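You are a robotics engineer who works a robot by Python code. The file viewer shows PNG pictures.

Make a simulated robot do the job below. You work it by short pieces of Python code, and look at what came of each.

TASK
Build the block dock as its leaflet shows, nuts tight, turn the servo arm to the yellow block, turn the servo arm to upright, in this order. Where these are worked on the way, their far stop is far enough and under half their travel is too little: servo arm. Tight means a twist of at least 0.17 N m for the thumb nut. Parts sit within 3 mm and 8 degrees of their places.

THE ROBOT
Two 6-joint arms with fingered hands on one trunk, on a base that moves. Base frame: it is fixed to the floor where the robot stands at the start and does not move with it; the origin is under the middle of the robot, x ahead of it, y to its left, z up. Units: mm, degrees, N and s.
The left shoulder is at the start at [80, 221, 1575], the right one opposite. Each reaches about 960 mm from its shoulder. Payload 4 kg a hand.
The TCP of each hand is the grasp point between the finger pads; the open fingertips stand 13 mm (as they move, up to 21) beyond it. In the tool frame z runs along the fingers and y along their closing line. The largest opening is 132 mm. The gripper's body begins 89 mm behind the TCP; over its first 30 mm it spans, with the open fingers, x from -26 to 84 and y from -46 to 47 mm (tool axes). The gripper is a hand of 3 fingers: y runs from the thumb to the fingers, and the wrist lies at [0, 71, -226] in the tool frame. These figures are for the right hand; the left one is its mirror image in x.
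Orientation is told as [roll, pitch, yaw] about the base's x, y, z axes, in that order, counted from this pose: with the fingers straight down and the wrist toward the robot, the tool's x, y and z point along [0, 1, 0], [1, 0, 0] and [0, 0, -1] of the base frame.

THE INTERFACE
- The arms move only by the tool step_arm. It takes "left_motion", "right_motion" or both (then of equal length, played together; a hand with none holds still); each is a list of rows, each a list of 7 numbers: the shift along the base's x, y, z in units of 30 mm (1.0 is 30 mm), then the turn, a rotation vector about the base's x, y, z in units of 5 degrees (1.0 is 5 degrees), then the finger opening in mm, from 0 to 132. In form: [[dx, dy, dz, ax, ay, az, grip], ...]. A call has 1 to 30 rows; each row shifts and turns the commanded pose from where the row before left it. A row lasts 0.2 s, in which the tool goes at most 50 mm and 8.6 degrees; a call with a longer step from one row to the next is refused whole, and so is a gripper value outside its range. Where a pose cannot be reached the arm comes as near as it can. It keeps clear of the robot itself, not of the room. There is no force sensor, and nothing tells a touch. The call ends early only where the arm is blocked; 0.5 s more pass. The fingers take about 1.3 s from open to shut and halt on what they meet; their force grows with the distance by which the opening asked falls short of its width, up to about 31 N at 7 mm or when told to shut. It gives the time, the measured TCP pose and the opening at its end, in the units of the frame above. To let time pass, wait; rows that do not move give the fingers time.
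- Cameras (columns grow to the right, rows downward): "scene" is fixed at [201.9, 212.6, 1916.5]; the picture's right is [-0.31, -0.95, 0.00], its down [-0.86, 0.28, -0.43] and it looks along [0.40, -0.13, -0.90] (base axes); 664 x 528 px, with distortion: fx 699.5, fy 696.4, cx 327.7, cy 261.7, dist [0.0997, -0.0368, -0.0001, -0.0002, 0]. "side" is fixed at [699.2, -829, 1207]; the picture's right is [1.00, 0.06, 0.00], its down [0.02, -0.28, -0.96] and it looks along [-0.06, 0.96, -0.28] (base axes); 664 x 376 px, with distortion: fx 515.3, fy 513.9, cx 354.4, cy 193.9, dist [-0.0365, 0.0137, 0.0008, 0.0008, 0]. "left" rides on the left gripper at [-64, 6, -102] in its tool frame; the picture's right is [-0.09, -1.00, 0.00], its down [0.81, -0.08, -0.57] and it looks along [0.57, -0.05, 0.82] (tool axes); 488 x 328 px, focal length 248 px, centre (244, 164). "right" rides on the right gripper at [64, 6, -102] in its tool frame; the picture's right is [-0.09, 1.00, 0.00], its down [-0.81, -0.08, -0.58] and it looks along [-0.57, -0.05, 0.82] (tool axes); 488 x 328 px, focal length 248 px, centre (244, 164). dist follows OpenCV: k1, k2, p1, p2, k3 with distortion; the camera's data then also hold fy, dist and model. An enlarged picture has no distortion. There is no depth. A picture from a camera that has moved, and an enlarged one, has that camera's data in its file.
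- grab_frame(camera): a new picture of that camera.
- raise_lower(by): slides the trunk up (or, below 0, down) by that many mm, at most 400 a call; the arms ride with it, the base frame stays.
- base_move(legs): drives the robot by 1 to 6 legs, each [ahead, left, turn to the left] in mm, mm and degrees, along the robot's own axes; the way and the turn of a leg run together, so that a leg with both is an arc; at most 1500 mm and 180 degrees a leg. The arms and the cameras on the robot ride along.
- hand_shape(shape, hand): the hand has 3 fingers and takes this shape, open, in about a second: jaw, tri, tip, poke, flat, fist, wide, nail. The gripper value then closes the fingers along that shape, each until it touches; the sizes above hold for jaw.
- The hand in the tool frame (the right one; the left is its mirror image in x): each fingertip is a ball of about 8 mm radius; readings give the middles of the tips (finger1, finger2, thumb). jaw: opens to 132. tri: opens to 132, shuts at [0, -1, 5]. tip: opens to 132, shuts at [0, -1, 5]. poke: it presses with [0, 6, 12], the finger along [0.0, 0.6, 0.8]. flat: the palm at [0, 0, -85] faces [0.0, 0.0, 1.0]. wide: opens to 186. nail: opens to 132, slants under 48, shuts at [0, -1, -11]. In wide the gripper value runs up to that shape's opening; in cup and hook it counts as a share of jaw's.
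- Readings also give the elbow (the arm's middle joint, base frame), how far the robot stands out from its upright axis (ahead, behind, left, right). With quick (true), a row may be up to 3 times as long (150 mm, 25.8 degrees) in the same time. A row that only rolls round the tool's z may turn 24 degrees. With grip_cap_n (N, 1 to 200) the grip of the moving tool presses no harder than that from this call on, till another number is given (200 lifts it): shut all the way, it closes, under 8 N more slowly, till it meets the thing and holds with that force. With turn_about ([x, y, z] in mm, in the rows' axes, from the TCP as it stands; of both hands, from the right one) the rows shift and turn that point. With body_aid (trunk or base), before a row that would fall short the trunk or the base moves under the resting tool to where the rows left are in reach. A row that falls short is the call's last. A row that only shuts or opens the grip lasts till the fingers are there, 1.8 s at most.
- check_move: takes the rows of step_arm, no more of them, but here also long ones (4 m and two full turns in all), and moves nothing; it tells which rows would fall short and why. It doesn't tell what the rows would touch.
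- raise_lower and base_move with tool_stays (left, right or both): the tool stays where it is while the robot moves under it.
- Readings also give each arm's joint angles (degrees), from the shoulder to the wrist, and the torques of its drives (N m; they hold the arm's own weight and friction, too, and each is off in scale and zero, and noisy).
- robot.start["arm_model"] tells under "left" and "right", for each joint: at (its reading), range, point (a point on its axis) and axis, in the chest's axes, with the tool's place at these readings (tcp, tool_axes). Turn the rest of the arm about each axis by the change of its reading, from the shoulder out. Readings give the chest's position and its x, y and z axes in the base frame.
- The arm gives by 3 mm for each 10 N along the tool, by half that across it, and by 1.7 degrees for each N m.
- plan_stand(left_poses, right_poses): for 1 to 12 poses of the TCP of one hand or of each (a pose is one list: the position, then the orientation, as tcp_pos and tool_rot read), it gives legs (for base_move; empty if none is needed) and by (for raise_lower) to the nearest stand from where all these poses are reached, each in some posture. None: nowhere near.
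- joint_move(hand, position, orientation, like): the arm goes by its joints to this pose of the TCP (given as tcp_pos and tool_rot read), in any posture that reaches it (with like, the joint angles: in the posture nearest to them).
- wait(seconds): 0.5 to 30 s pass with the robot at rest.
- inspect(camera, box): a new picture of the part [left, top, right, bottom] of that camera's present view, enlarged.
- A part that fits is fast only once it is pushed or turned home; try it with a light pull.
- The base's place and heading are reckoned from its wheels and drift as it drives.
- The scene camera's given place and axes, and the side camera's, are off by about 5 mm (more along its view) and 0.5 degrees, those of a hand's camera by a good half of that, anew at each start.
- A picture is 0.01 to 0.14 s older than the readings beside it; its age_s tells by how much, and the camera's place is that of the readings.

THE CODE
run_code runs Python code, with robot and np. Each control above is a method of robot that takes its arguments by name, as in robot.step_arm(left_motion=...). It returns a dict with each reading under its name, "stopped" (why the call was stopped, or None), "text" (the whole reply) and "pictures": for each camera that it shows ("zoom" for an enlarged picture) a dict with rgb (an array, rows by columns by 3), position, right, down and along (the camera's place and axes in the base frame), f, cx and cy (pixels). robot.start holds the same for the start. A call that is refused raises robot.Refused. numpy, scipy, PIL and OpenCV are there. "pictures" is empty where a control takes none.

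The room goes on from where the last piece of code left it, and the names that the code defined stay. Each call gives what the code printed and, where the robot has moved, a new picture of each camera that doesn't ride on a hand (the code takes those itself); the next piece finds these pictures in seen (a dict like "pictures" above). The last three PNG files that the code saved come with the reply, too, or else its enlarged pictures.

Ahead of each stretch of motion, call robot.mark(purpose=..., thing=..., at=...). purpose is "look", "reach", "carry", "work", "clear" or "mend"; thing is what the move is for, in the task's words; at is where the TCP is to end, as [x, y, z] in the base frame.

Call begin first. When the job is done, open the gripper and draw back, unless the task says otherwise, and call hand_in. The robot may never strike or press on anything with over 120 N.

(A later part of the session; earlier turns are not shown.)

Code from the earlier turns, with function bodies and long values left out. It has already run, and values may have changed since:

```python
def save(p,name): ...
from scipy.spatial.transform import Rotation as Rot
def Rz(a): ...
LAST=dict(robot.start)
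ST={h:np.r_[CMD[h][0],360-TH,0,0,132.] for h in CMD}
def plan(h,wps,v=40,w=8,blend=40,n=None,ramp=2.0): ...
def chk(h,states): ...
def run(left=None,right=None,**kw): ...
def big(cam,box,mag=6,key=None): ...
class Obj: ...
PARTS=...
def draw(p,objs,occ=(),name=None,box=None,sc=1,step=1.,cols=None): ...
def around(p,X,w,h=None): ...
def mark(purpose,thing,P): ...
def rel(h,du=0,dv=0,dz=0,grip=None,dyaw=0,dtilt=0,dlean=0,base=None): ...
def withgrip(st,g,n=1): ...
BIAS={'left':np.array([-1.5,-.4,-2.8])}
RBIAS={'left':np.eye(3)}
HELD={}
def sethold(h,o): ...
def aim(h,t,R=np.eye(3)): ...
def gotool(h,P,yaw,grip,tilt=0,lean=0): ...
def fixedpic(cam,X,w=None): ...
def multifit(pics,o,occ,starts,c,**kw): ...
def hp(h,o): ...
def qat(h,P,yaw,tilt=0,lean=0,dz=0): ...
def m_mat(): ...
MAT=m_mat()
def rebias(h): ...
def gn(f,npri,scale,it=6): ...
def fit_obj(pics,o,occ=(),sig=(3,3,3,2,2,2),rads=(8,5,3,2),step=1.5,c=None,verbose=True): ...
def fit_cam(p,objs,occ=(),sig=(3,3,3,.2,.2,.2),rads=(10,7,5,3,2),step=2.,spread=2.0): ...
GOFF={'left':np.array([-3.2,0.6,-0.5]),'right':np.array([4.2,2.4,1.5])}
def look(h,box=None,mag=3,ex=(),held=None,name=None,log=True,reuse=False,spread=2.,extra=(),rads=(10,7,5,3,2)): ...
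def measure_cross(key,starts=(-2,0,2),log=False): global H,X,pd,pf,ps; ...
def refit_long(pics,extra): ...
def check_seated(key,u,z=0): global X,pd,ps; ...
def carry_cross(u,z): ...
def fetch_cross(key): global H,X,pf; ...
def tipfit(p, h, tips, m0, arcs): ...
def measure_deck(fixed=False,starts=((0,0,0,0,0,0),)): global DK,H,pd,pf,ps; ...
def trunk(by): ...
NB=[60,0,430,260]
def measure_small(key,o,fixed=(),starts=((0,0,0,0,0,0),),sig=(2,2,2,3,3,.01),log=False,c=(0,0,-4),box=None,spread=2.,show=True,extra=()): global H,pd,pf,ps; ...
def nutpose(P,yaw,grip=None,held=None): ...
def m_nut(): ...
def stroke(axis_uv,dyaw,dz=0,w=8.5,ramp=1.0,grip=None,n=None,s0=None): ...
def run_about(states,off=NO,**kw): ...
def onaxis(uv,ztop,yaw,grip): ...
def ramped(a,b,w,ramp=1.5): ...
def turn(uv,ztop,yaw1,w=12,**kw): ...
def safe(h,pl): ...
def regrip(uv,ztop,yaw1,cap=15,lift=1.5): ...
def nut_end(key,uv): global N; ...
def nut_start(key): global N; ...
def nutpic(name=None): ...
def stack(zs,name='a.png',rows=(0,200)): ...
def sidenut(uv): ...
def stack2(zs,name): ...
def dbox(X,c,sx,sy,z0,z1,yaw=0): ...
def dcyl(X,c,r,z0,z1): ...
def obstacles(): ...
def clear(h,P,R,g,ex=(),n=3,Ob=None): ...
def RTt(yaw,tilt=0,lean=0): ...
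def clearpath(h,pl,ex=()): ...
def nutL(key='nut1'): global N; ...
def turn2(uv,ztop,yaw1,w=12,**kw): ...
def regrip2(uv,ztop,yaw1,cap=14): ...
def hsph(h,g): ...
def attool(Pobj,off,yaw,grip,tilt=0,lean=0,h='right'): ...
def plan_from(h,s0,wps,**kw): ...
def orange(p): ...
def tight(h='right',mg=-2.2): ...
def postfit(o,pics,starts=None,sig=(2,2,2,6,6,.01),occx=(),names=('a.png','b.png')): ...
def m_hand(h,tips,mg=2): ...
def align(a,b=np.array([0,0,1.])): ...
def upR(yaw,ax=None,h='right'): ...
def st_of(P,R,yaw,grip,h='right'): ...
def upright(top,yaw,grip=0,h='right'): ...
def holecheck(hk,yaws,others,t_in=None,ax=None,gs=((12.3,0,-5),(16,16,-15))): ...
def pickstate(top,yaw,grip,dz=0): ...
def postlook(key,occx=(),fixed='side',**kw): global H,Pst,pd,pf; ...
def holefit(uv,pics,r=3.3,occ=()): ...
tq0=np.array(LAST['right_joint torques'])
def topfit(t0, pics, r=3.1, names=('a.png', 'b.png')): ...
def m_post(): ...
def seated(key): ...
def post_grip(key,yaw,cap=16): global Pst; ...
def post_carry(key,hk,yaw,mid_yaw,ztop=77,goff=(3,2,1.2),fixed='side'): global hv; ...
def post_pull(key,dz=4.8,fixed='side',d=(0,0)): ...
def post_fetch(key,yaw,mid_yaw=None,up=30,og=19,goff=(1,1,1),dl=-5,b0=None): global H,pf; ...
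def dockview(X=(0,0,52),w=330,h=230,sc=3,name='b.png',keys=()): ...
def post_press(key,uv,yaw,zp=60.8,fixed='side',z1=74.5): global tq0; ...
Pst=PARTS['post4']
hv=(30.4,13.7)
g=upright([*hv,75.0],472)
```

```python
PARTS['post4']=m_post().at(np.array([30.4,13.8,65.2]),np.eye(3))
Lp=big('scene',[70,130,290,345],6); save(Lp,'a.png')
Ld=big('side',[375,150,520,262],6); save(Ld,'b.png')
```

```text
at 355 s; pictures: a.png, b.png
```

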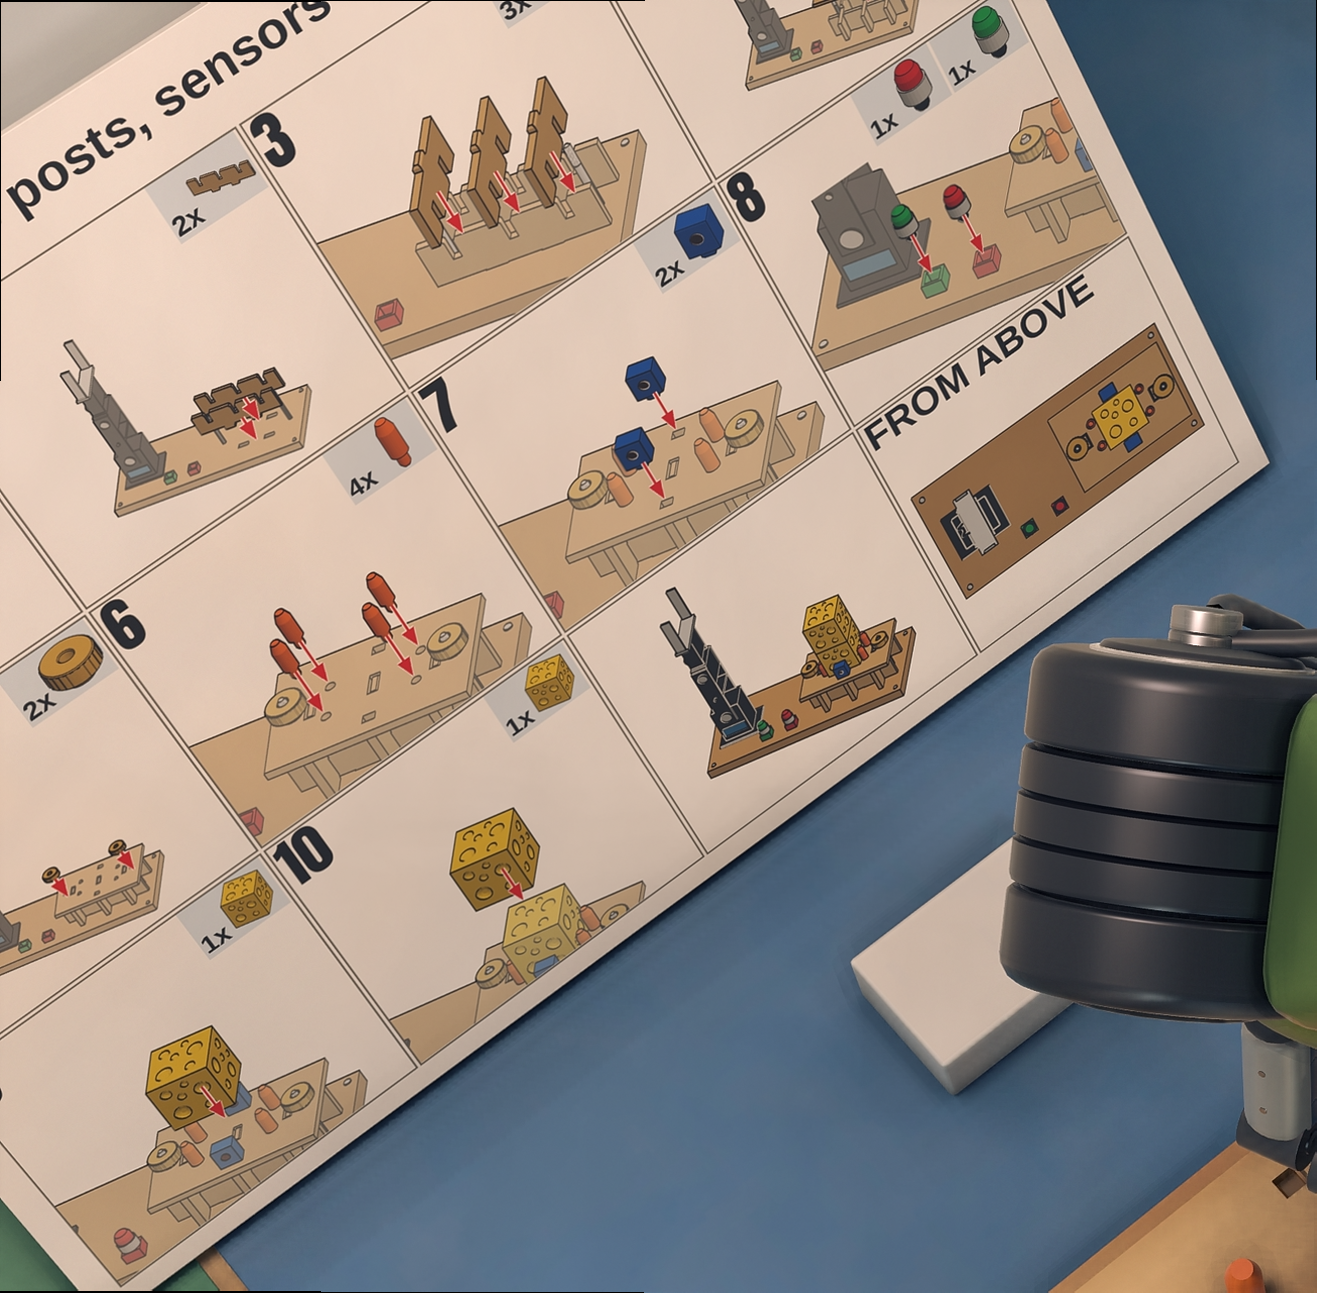

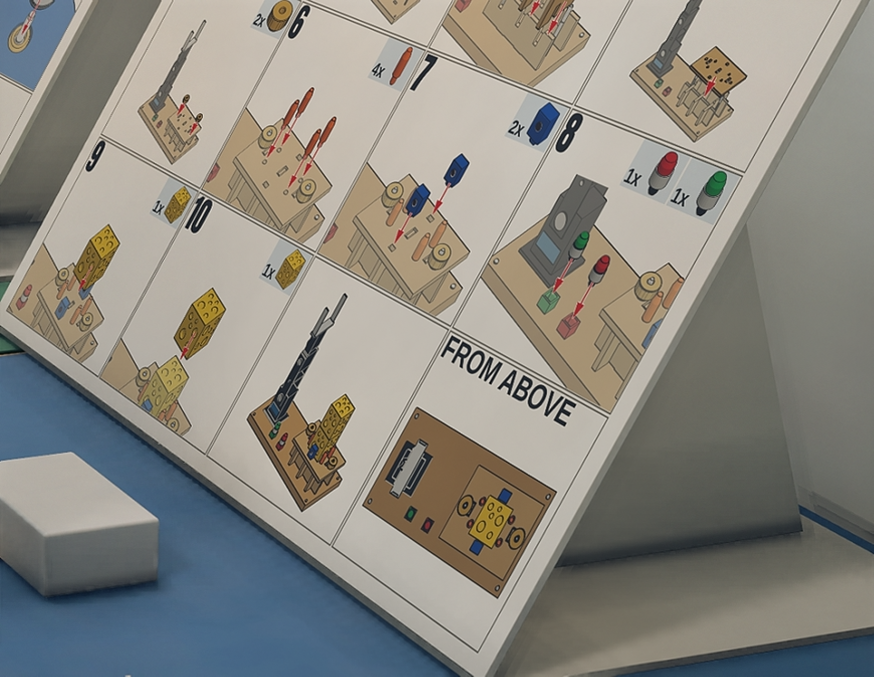

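```python
t=PARTS['sA'].t; BIAS['right']=np.array([3.0,0.7,-5.0]); RBIAS['right']=Rot.from_rotvec([0.3,0.0,-0.7],degrees=True).as_matrix()
SOFF=np.array([0,0.3,0.5]); SLEAN=-4
def sens_state(top,grip,dz=0,yaw=360):
    R=RTt(yaw,0,SLEAN); return st_of(np.array(top,float)+[0,0,dz]-R@SOFF,R,yaw,grip)
o=rel('right',0,0,1.5,grip=19); w1=rel('right',0,0,28,grip=20)
w2=gotool('right',[100,10,88],420,28,2,-10); w3=sens_state(t,30,dz=32); w4=sens_state(t,28,dz=1.0)
pl=np.vstack([o,plan_from('right',o,[w1,w2,w3,w4],v=30,w=8.3,blend=[12,30,14],ramp=2.5)]); chk('right',pl); clearpath('right',pl[1:],('table','deck'))
print(qat('right',[0,32,80],360,0,-4),qat('right',[0,-32,80],360,0,-4),qat('right',[0,32,67],360,0,-4),qat('right',[0,-32,67],360,0,-4))
print(qat('right',[0,32,80],360,0,-8),qat('right',[0,-32,80],360,0,-8))
```

```text
right 19 rows; qmin [ -33.    5.    0.   56.  -31. -112.  -80.] qmax [-12.  13.   0.  77.   7. -88.  10.] maxstep 7.0
  clear [('post4', (5.1, 0)), ('sA', (7.6, 17)), ('nut2', (8.9, 0)), ('post3', (9.6, 0)), ('studR', (17.1, 0))]
[ -27.   21.   52.   16. -106.   26.] [ -31.   10.   68.   18. -110.   31.] [ -27.   23.   48.   16. -103.   25.] [ -31.   11.   65.   18. -107.   31.]
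[ -28.   18.   58.   15. -105.   27.] [ -32.    8.   72.   17. -107.   32.]
at 355 s; pictures: none, as the robot has not moved
```

```python
safe('right',pl); mark('clear','post',w1[:3]); run(right=pl[:1]); mark('reach','sensor',w4[:3]); run(right=pl[1:])
GOFF['right']=np.array([1.5,2.5,1.0]); pf,H=look('right',box=NB,name='c.png',spread=2.5); print(H.R.T@(t-H.t))
pd=fixedpic('side',t+[0,0,-10]); draw(pd,[PARTS['sA'],MAT],[tight()],'b.png',box=around(pd,t+[0,0,-10],240,240),sc=4,step=1.5)
draw(pf,[PARTS['sA'],MAT],[tight()],'a.png',box=around(pf,t+[0,0,-10],260,260),sc=3.5,step=1.5)
q=dockview(keys=('post4',),name='d.png')
```

```text
right t 356.1 tcp(table) [27.5 20.6 69.1] err [-0.  -0.9  1.5] rot err [-0.2  0.1 -1. ] gap 13.5 q [-32.8, 12.7, 0.0, 63.5, -30.4, -88.4, -77.1] chest z 1584.7
right t 360.2 tcp(table) [137.3   1.9  23. ] err [-1.8 -1.1 -0.6] rot err [-0.1  0.2 -0.7] gap 28.2 q [-11.9, 11.3, 0.0, 56.7, 7.0, -103.7, 10.9] chest z 1584.6
  cam q [0.67, 0.67, 0.67, 0.67, 0.67, 0.67, 0.42] n 360 moved [ 0.54  0.88 -0.21  0.35 -0.16  0.  ] sd [0.2  0.18 0.21 0.06 0.09 0.03]
  tool [139.38   4.17  17.96] cam-given [2.  3.4 0.8] bias [ 3.15  0.51 -5.67] [ 0.1  0.  -0.7]
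[0.1 0.5 0.8]
  q 0.278 [30.4  13.97 64.72] [ 0.05 -0.01 -0.  ]
  q 0.272 [30.4  13.94 64.92] [ 0.06 -0.02 -0.  ]
at 360 s; pictures: scene, side, b.png, a.png, d.png
```

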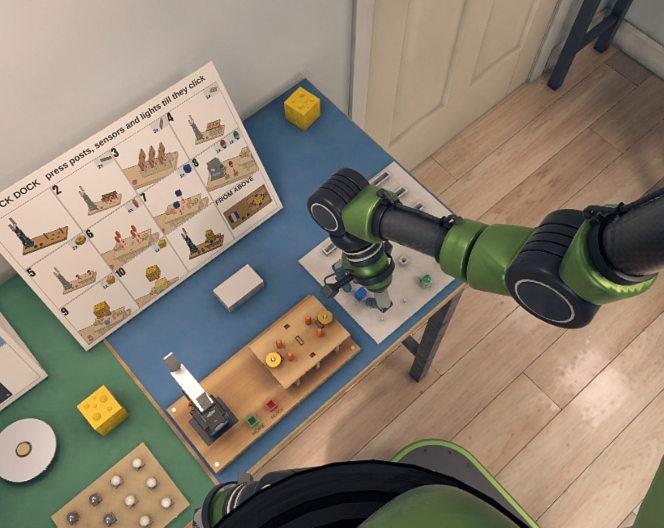

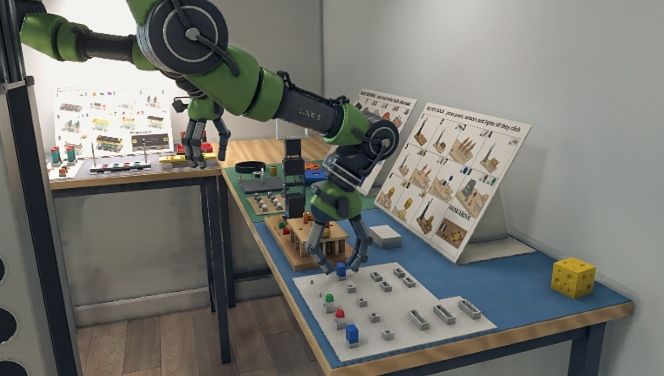

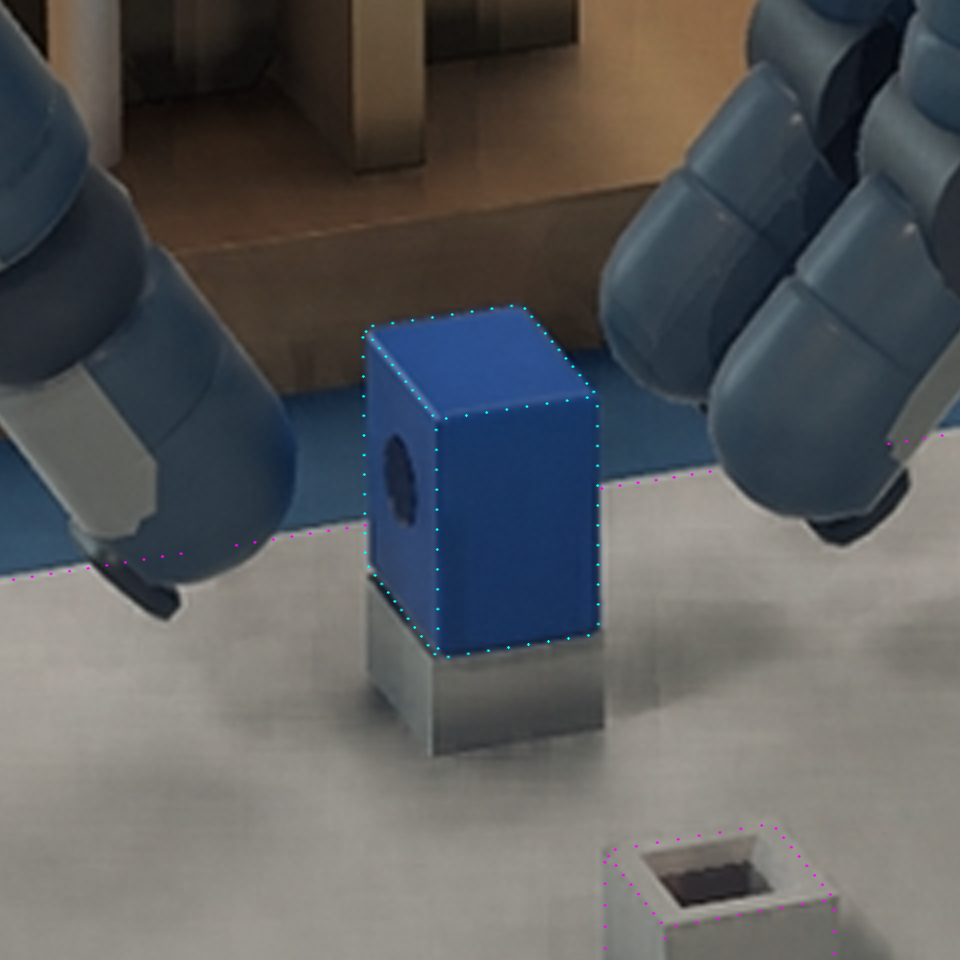

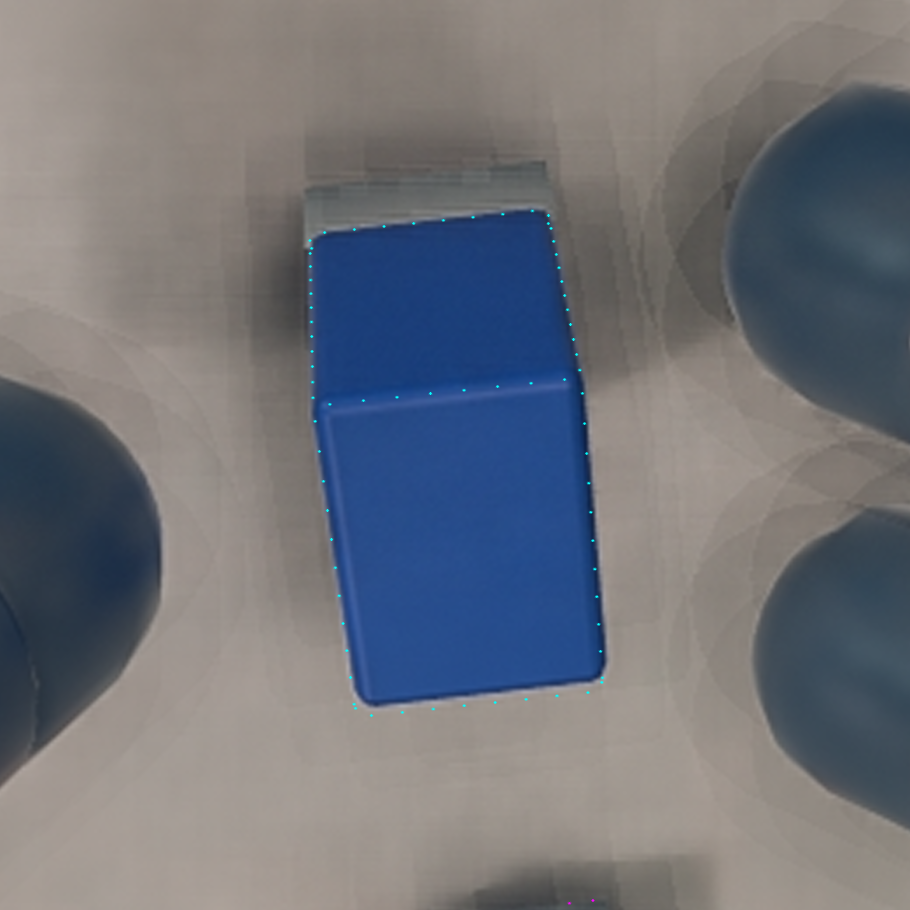

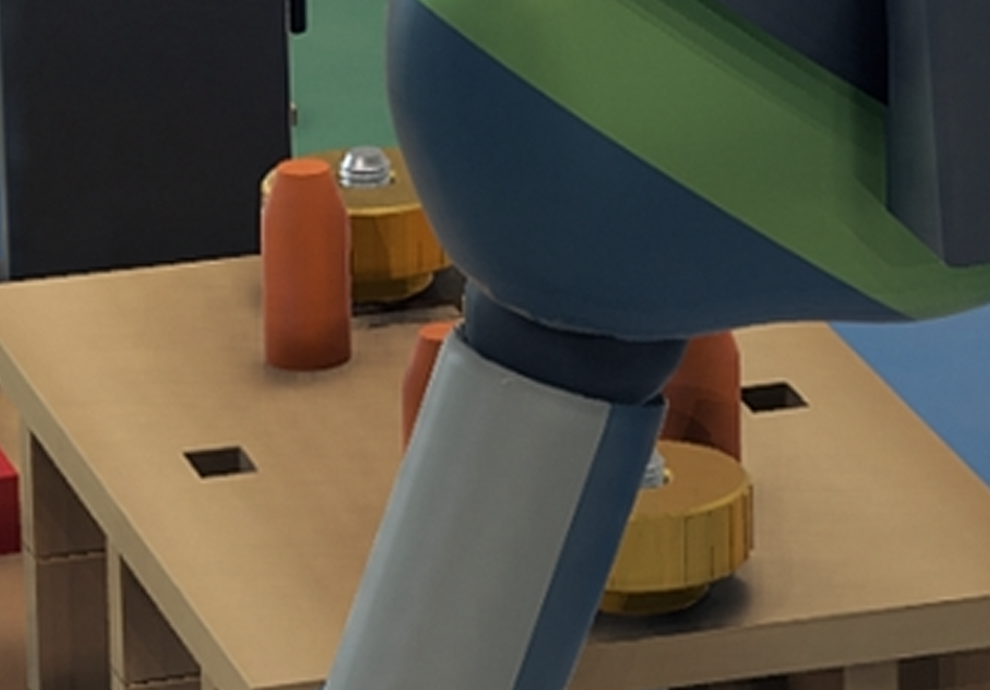

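```python
def m_sens(peg=True):
    o=Obj().box(0,0,17.6,12.5,-19.4,-0.15)
    if peg: o.box(0,0,7.0,6.4,-25.4,-19.4)
    return o
def objlook(key,occx=(),fixed='side',starts=None,sig=(2,2,2,4,4,3),c=(0,0,-10),boxw=240,tipz=None):
    global pf,H,pd,Pst
    pf,H=look('right',box=NB,ex=(key,),held=Pst); Pst=hp('right',Pst); pics=[pf]
    if fixed: pd=fixedpic(fixed,Pst.t+[0,0,-12]); pics.append(pd)
    occ=[tight(mg=-1.2)]+list(occx)
    Pst=multifit(pics,Pst,occ,starts or [(0,0,z,a,0,0) for z in(-1,1) for a in(-3,3)],c,sig=sig,rads=(10,6,4,3,2),step=.8); sethold('right',Pst)
    print('  sd',Pst.sd,'axis(T)',np.degrees(Pst.R[:2,2]).round(1),'axis(tool)',np.degrees(HELD['right'][1][:2,2]).round(1),'' if tipz is None else ('tip',Pst.t+Pst.R@[0,0,tipz]))
    for p,nm in zip(pics,('a.png','b.png')): draw(p,[Pst]+list(occx),occ[:1],nm,box=around(p,Pst.t+[0,0,-12],boxw,boxw),sc=3.6,step=1.2)
SOFF=np.array([0,0.3,-0.5]); g=sens_state(t,20); mark('reach','sensor',g[:3])
run(right=withgrip(np.array([g]),0),grip_cap_n=20); print(LAST['right_fingertips'])
Pst=m_sens(False); HELD['right']=(np.array([0,0.3,-1.2]),RTt(360,0,SLEAN).T)
objlook('sA',[MAT])
```

```text
right t 361.9 tcp(table) [135.5   3.7  22.1] err [-0.2  0.6 -0.2] rot err [-0.1  0.4 -0.7] gap 9.6 q [-11.9, 11.5, 0.0, 56.2, 7.0, -103.5, 10.8] chest z 1584.6
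[[11.8, 10.0, 5.0], [-12.5, 10.6, 4.6], [0.0, -13.3, 2.7]]
  cam q [0.7, 0.7, 0.7, 0.7, 0.69, 0.65, 0.5] n 306 moved [-0.2   1.65 -0.58  0.04 -0.07 -0.1 ] sd [0.22 0.3  0.22 0.08 0.1  0.04]
  tool [139.15   5.15  17.13] cam-given [1.3 4.2 0.4] bias [ 3.07  1.23 -5.18] [-0.3  0.2 -0.7]
  q 0.678 [139.07   5.31  17.92] [-2.66 -0.07  2.7 ]
  q 0.678 [139.07   5.31  17.92] [-2.72 -0.06  2.65]
  q 0.677 [139.08   5.32  17.9 ] [-2.79 -0.06  2.61]
  in hand [ 0.08  0.21 -0.78]
  sd [0.1 0.1 0.1 0.5 0.5 0.5] axis(T) [-0.2  2.6] axis(tool) [0.4 6.3]
at 362 s; pictures: scene, side, a.png, b.png
```

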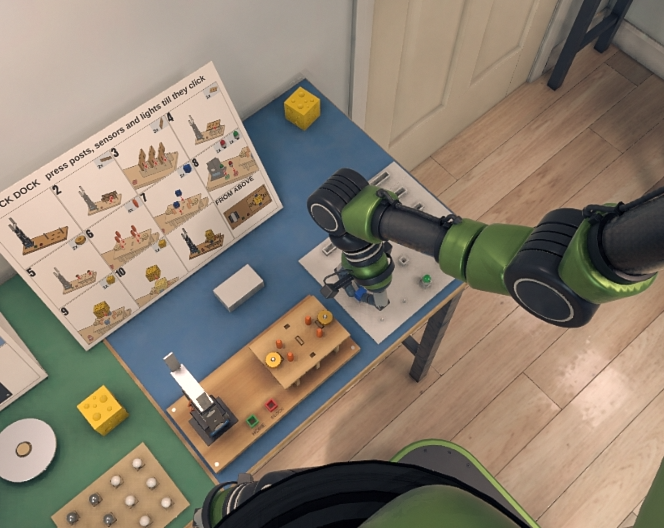

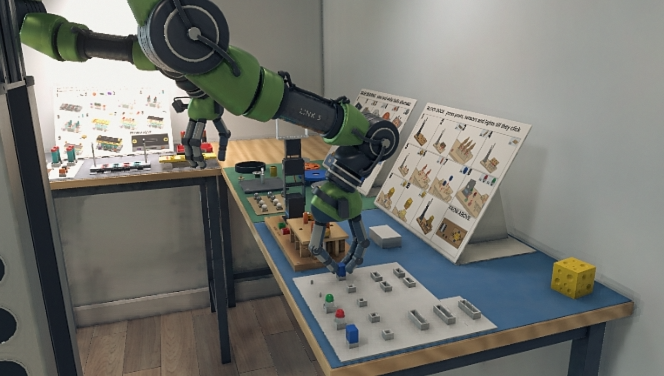

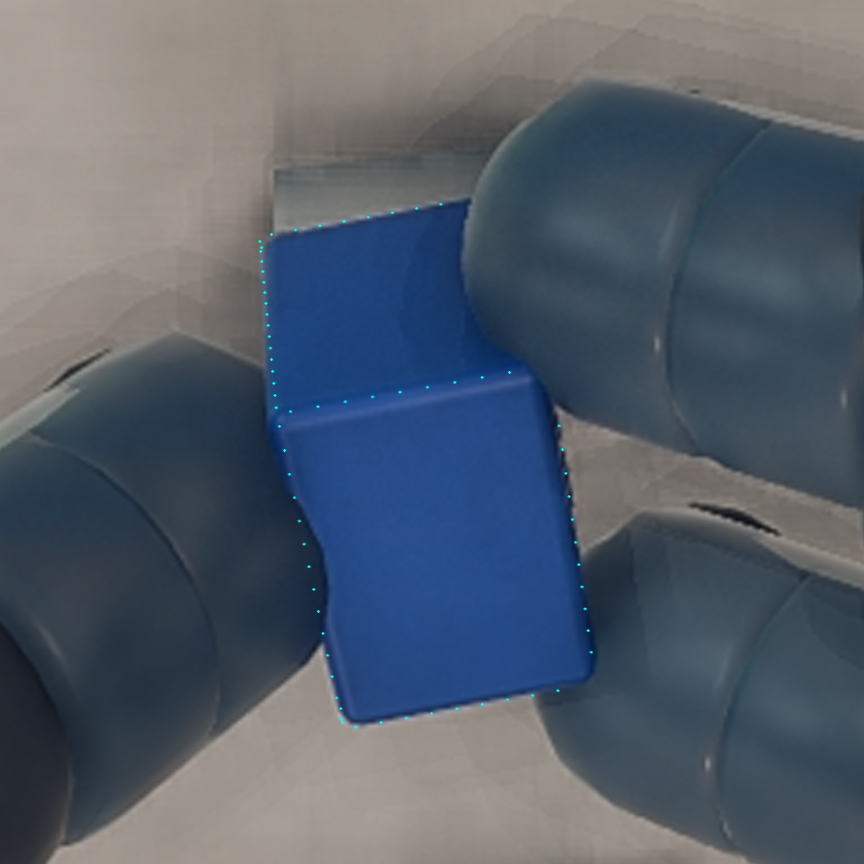

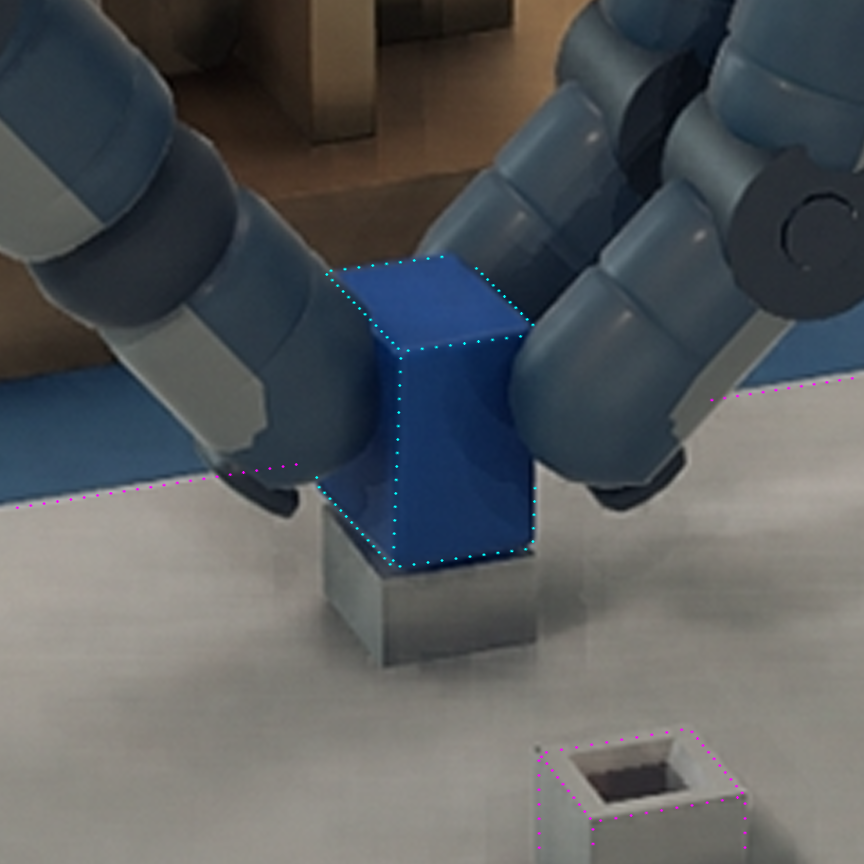

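```python
def aimy(t,yaw,R=np.eye(3),grip=0,h='right'):
    s=aim(h,t,R); s[3]+=360*round((yaw-s[3])/360); s[6]=grip; return s
SH={'B':(0.2,31.85),'F':(0.2,-32.15)}
def sens_carry(key,hk,goff=(1,1.5,1)):
    global Pst,hv
    hv=SH[hk]; w1=rel('right',0,0,55); BIAS['right']=np.array([3.0,0.3,-4.8])
    w2=aimy([hv[0]+85,hv[1],99],360); w2[5]-=4; w3=aimy([*hv,98],360); w4=aimy([*hv,72.5],360)
    pl=plan('right',[w1,w2,w3,w4],v=32,blend=[25,30,14],ramp=2.5); chk('right',pl); safe('right',pl)
    pl_=pl.copy(); pl_[:,6]=8; clearpath('right',pl_,('table',key))
    mark('carry','sensor',w4[:3]); run(right=pl); print(LAST['right_fingertips'])
    Pst=m_sens(True); GOFF['right']=np.array(goff,float); objlook(key,[PARTS['deck'],PARTS['nut2'],PARTS['post3'],PARTS['post4']],tipz=-25.4)
sens_carry('sA','B')
```

```text
right 10 rows; qmin [ -28.    8.    0.   57.    6. -113.   10.] qmax [ -12.   18.    0.   75.   16. -105.   30.] maxstep 7.0
  clear [('deck', (13.7, 9)), ('post4', (16.1, 6)), ('post1', (17.0, 9)), ('post2', (25.7, 9)), ('nut2', (27.3, 5))]
right t 364.4 tcp(table) [-1.8 32.2 77.2] err [ 0.8 -0.9  0.7] rot err [-0.1  0.2 -0.8] gap 8.8 q [-27.8, 18.5, 0.0, 56.6, 16.7, -104.3, 29.9] chest z 1584.6
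[[11.9, 10.5, 5.6], [-11.9, 6.6, 3.1], [0.5, -11.1, 3.4]]
  cam q [0.7, 0.7, 0.7, 0.7, 0.7, 0.43, 0.26] n 479 moved [ 0.6   0.54  0.19  0.34 -0.11  0.11] sd [0.14 0.18 0.13 0.07 0.06 0.04]
  tool [ 0.31 33.78 72.22] cam-given [1.6 2.  1.2] bias [ 3.04  2.35 -4.28] [ 0.2  0.1 -0.7]
  q 0.485 [-1.8  35.47 73.7 ] [ 0.52 -3.47 11.84]
  q 0.411 [-1.68 34.97 73.6 ] [ 2.35 -2.48  8.7 ]
  q 0.391 [-1.79 35.59 73.89] [-3.59 -1.97  6.04]
  in hand [ 2.19  1.75 -1.27]
  sd [0.1 0.1 0.1 0.5 0.6 0.6] axis(T) [-3.3 -1.2] axis(tool) [3.5 5.4] ('tip', array([-0.3, 36. , 48.3]))
at 364 s; pictures: scene, side, a.png, b.png
```

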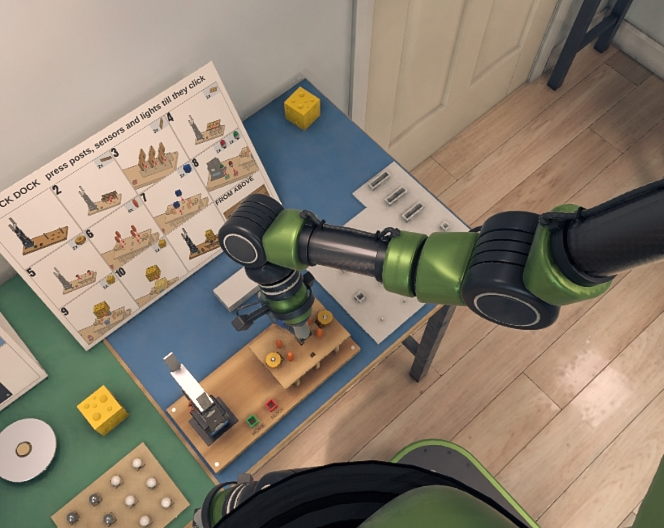

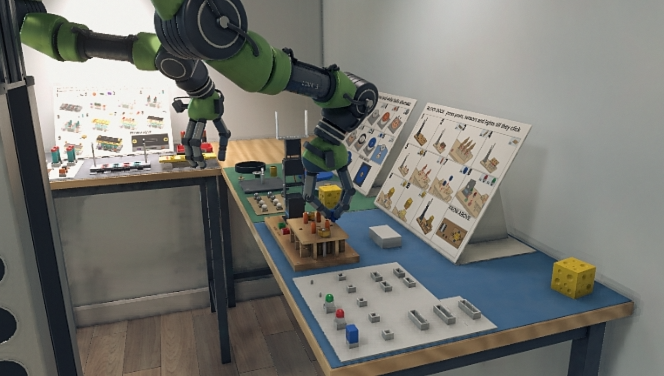

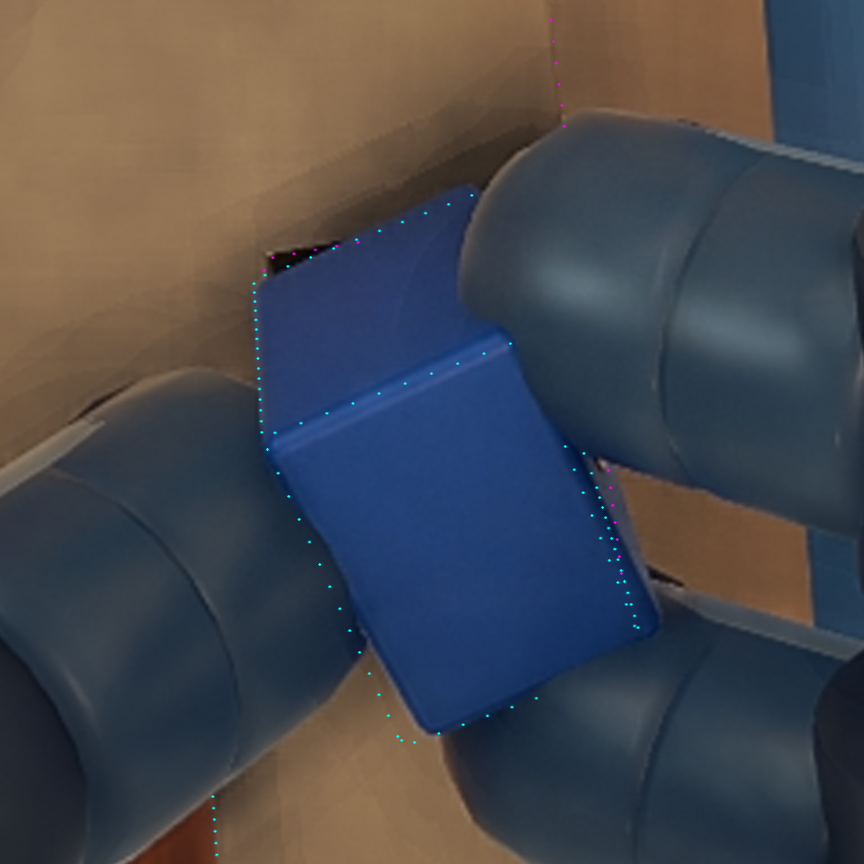

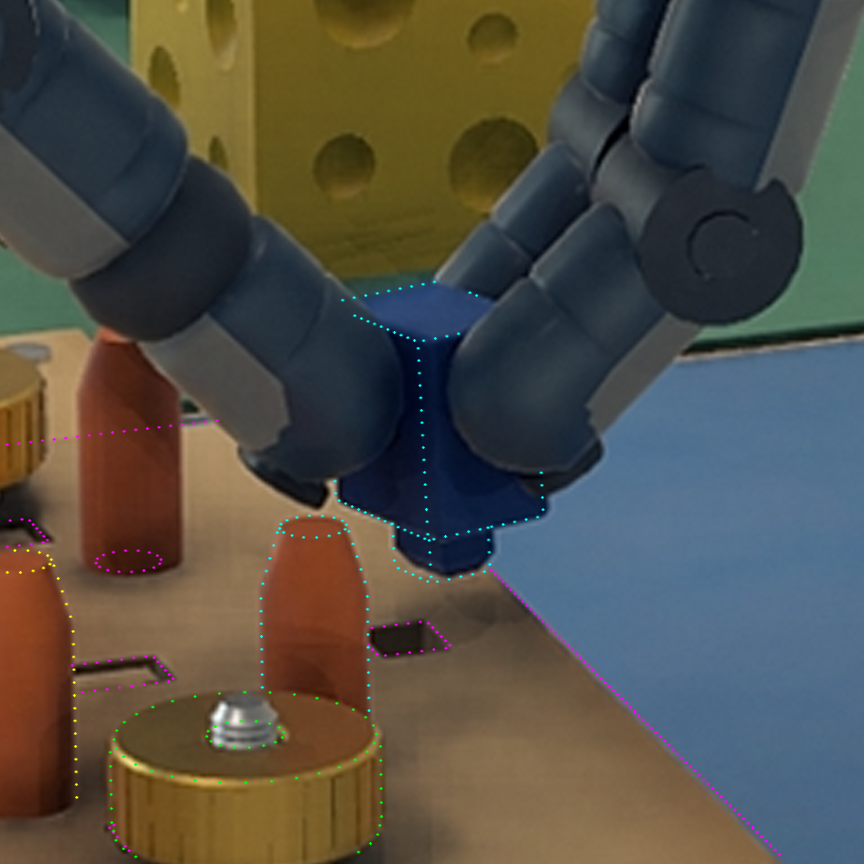

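```python
def m_sens(peg=True):
    o=Obj().box(0,0,17.6,12.5,-19.4,-0.15)
    if peg: o.box(0,0,6.8,6.4,-24.0,-19.4)
    return o
def refit(starts,occx,sig=(2,2,2,4,4,8),c=(0,0,-10),boxw=240,tipz=-24.5,pics=None):
    global Pst
    occ=[tight(mg=-1.2)]+list(occx); pics=pics or [pf,pd]
    Pst=multifit(pics,Pst,occ,starts,c,sig=sig,rads=(10,6,4,3,2),step=.8); sethold('right',Pst)
    print('  sd',Pst.sd,'axis(T)',np.degrees(Pst.R[:2,2]).round(1),'axis(tool)',np.degrees(HELD['right'][1][:2,2]).round(1),'tip',Pst.t+Pst.R@[0,0,tipz])
    for p,nm in zip(pics,('a.png','b.png')): draw(p,[Pst]+list(occx),occ[:1],nm,box=around(p,Pst.t+[0,0,-12],boxw,boxw),sc=3.6,step=1.2)
OCC=[PARTS['deck'],PARTS['nut2'],PARTS['post3'],PARTS['post4']]
Pst=m_sens().at(Pst.t,Pst.R); refit([(0,0,0,a,b,y) for y in(3,6,9) for a in(-2,2) for b in(0,3)],OCC)
```

```text
q 0.714 [-2.1  36.03 73.49] [ 0.03 -3.37 16.45]
  q 0.714 [-2.1  36.03 73.49] [ 0.05 -3.36 16.49]
  q 0.714 [-2.1  36.03 73.49] [ 0.05 -3.36 16.49]
  in hand [ 2.52  2.27 -1.  ]
  sd [0.1 0.  0.1 0.4 0.4 0.4] axis(T) [-3.2 -1. ] axis(tool) [3.5 5.6] tip [-0.7 36.5 49. ]
at 364 s; pictures: a.png, b.png
```

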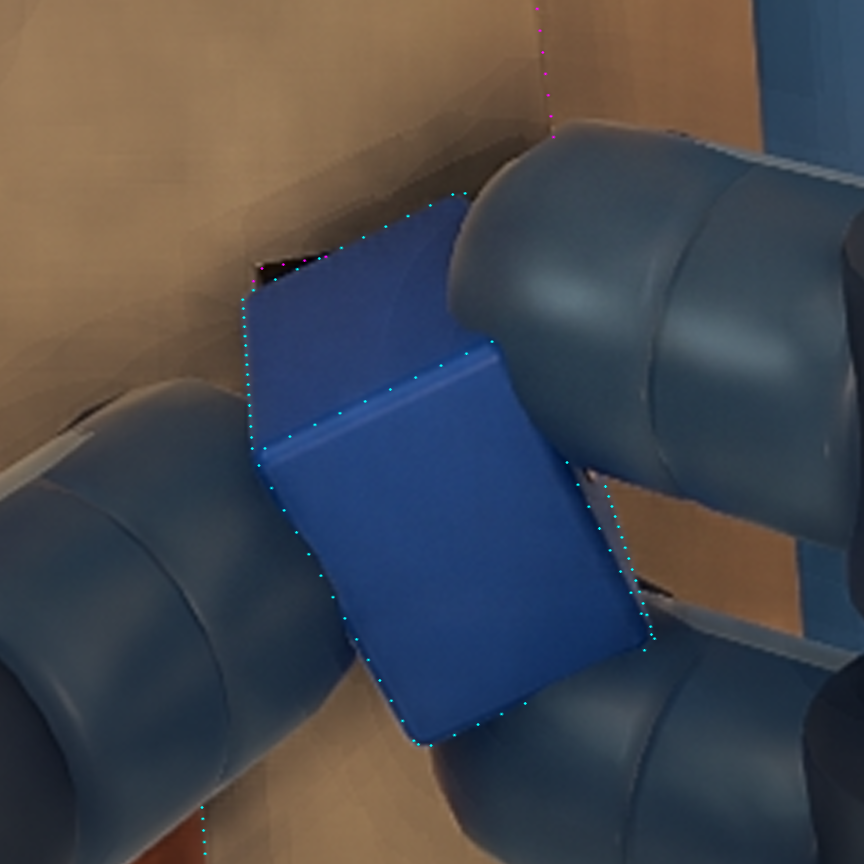

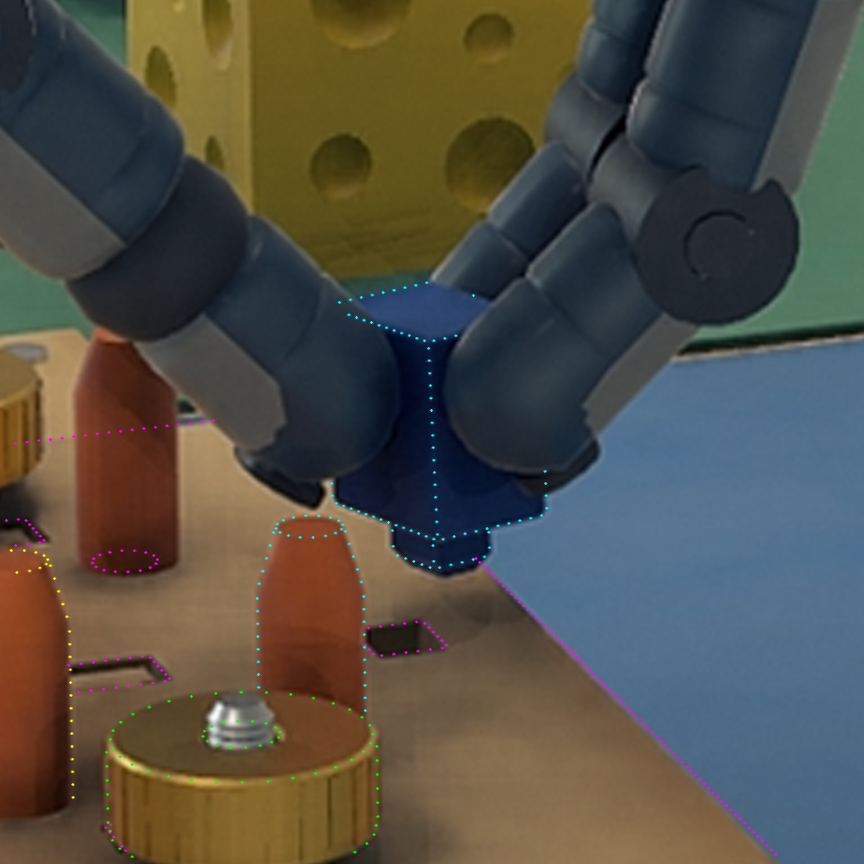

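```python
def inhand_yaw(h='right'):
    R=HELD[h][1]; return np.degrees(np.arctan2(R[0,1],R[1,1]))
print(inhand_yaw(), HELD['right'][1])
HELD['right']=(HELD['right'][0]+[0.8,0,0],HELD['right'][1]@Rz(5)); print(inhand_yaw())
g=aimy([*hv,70.2],340); print(g-ST['right']); mark('carry','sensor',g[:3]); pl=plan('right',[g],v=3,w=6); pl_=pl.copy(); pl_[:,6]=6; clearpath('right',pl_,('table','sA'))
run(right=pl); print(LAST['right_fingertips'])
objlook('sA',OCC,tipz=-25.3,starts=[(0,0,0,0,0,y) for y in(-6,-3,0,3,6)],sig=(2,2,2,4,4,6)); print(inhand_yaw())
```

```text
19.220365199296168 [[-0.9  0.3  0.1]
 [ 0.3  0.9  0.1]
 [-0.   0.1 -1. ]]
24.25193129111224
[ -4.   -3.9  -3.4 -21.5   3.1   1.1   0. ]
  clear [('deck', (11.1, 5)), ('post4', (11.6, 5)), ('post1', (12.8, 5)), ('post2', (19.9, 5))]
right t 366.0 tcp(table) [-1.2 26.5 73.5] err [0.3 0.4 0.4] rot err [-0.   0.3 -0.8] gap 7.7 q [-25.0, 14.5, 0.0, 61.7, 27.6, -97.8, 46.1] chest z 1584.6
[[11.9, 10.5, 5.6], [-11.3, 8.2, 3.9], [0.5, -11.1, 3.4]]
  cam q [0.68, 0.68, 0.68, 0.68, 0.68, 0.36, 0.23] n 614 moved [0.81 1.04 0.78 0.25 0.01 0.25] sd [0.15 0.14 0.11 0.05 0.05 0.03]
  tool [ 1.45 27.81 68.91] cam-given [1.8 2.5 1.8] bias [ 2.22  1.61 -4.15] [-0.   0.2 -0.4]
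  q 0.714 [ 0.34 30.72 69.85] [ 0.11  1.25 -4.03]
  q 0.713 [ 0.37 30.7  69.85] [ 0.15  1.36 -4.03]
  q 0.712 [ 0.35 30.71 69.85] [ 0.13  1.3  -4.03]
  in hand [ 2.25  2.28 -0.59]
  sd [0.1 0.1 0.1 0.4 0.5 0.4] axis(T) [ 1.2 -0.2] axis(tool) [2.2 5.7] ('tip', array([-0.2, 30.8, 44.6]))
19.90654711325288
at 366 s; pictures: scene, side, a.png, b.png
```

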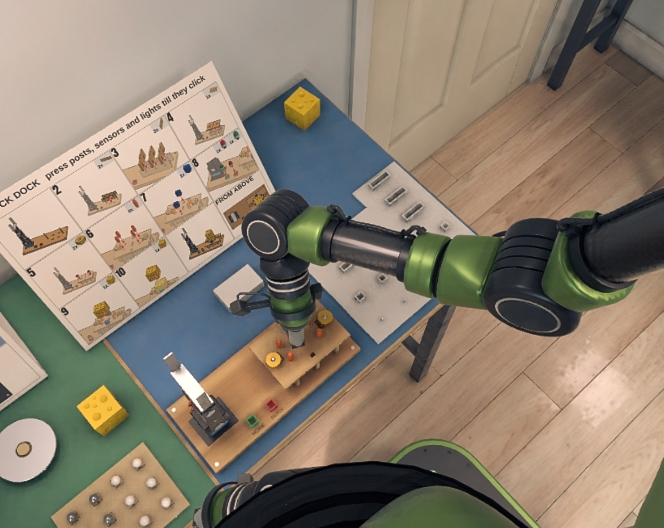

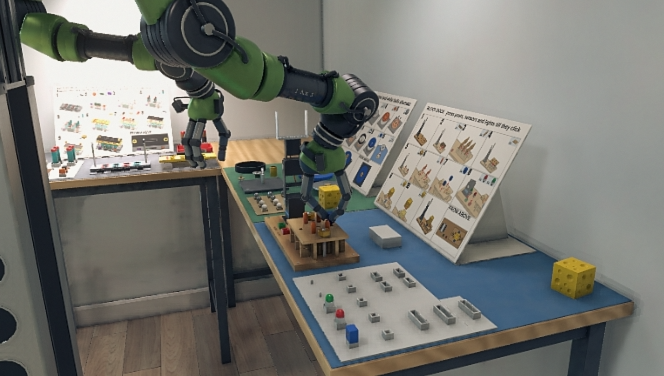

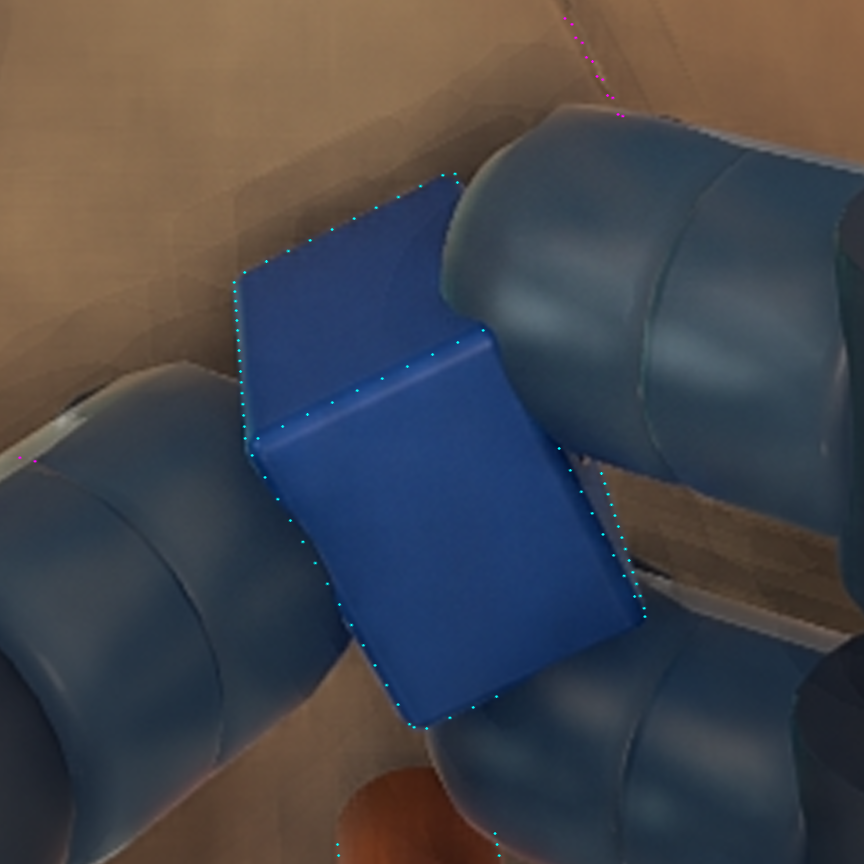

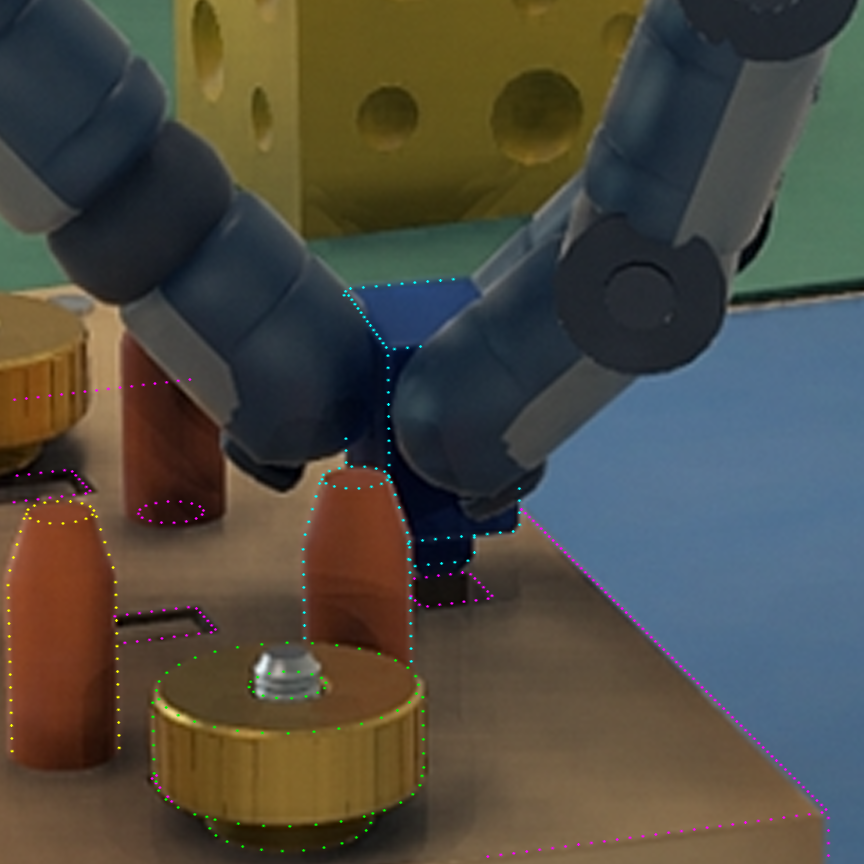

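```python
def sens_press(key,uv,yaw,z1=68.6,zp=56.5):
    global tq0
    tq0=np.array(LAST['right_joint torques']); w1=aimy([*uv,z1],yaw); w2=aimy([*uv,zp],yaw); mark('work','sensor',w2[:3])
    pl=np.vstack([plan('right',[w1],v=2,w=3,ramp=1),plan_from('right',w1,[w2],v=3,ramp=1)])
    run(right=pl); print(LAST['right_fingertips'],np.array(LAST['right_joint torques'])-tq0)
    objlook(key,OCC,starts=[(0,0,z,0,0,0) for z in(0,1,2,3.5,5)])
def obj_pull(key,thing,dz=5.9,d=(0,0),**kw):
    g=rel('right',d[0],d[1],dz); mark('work',thing,g[:3])
    run(right=plan('right',[g],v=2.5,ramp=1)); print(LAST['right_fingertips'],np.array(LAST['right_joint torques'])-tq0)
    objlook(key,OCC,starts=[(0,0,z,0,0,0) for z in(0,-1,-2)],**kw)
sens_press('sA',hv,340)
```

```text
right t 368.3 tcp(table) [-1.3 27.3 65.1] err [-0.2  0.6  5.3] rot err [ 0.2 -0.2 -1.1] gap 8.7 q [-25.6, 16.0, 0.0, 57.9, 25.2, -97.1, 42.7] chest z 1585.9
[[11.9, 10.5, 5.6], [-12.1, 6.8, 3.4], [0.5, -9.7, 2.1]] [-0.7 -4.9 -0.  -2.1 -0.5  0.4  0.1]
  cam q [0.69, 0.69, 0.69, 0.68, 0.68, 0.39, 0.21] n 532 moved [ 0.74  0.72  0.29  0.2  -0.14  0.15] sd [0.16 0.16 0.12 0.07 0.07 0.04]
  tool [ 1.64 28.85 59.66] cam-given [1.7 2.2 1.3] bias [ 2.33  1.43 -0.09] [ 0.6  0.2 -0.7]
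  q 0.818 [ 0.25 32.05 61.8 ] [-0.2  -0.49  0.18]
  q 0.818 [ 0.25 32.05 61.8 ] [-0.2  -0.49  0.18]
  q 0.818 [ 0.25 32.05 61.8 ] [-0.2  -0.49  0.18]
  in hand [ 2.49  2.74 -1.75]
  sd [0.1 0.1 0.1 0.4 0.4 0.4] axis(T) [-0.5  0.2] axis(tool) [3.  6.3]
at 368 s; pictures: scene, side, a.png, b.png
```

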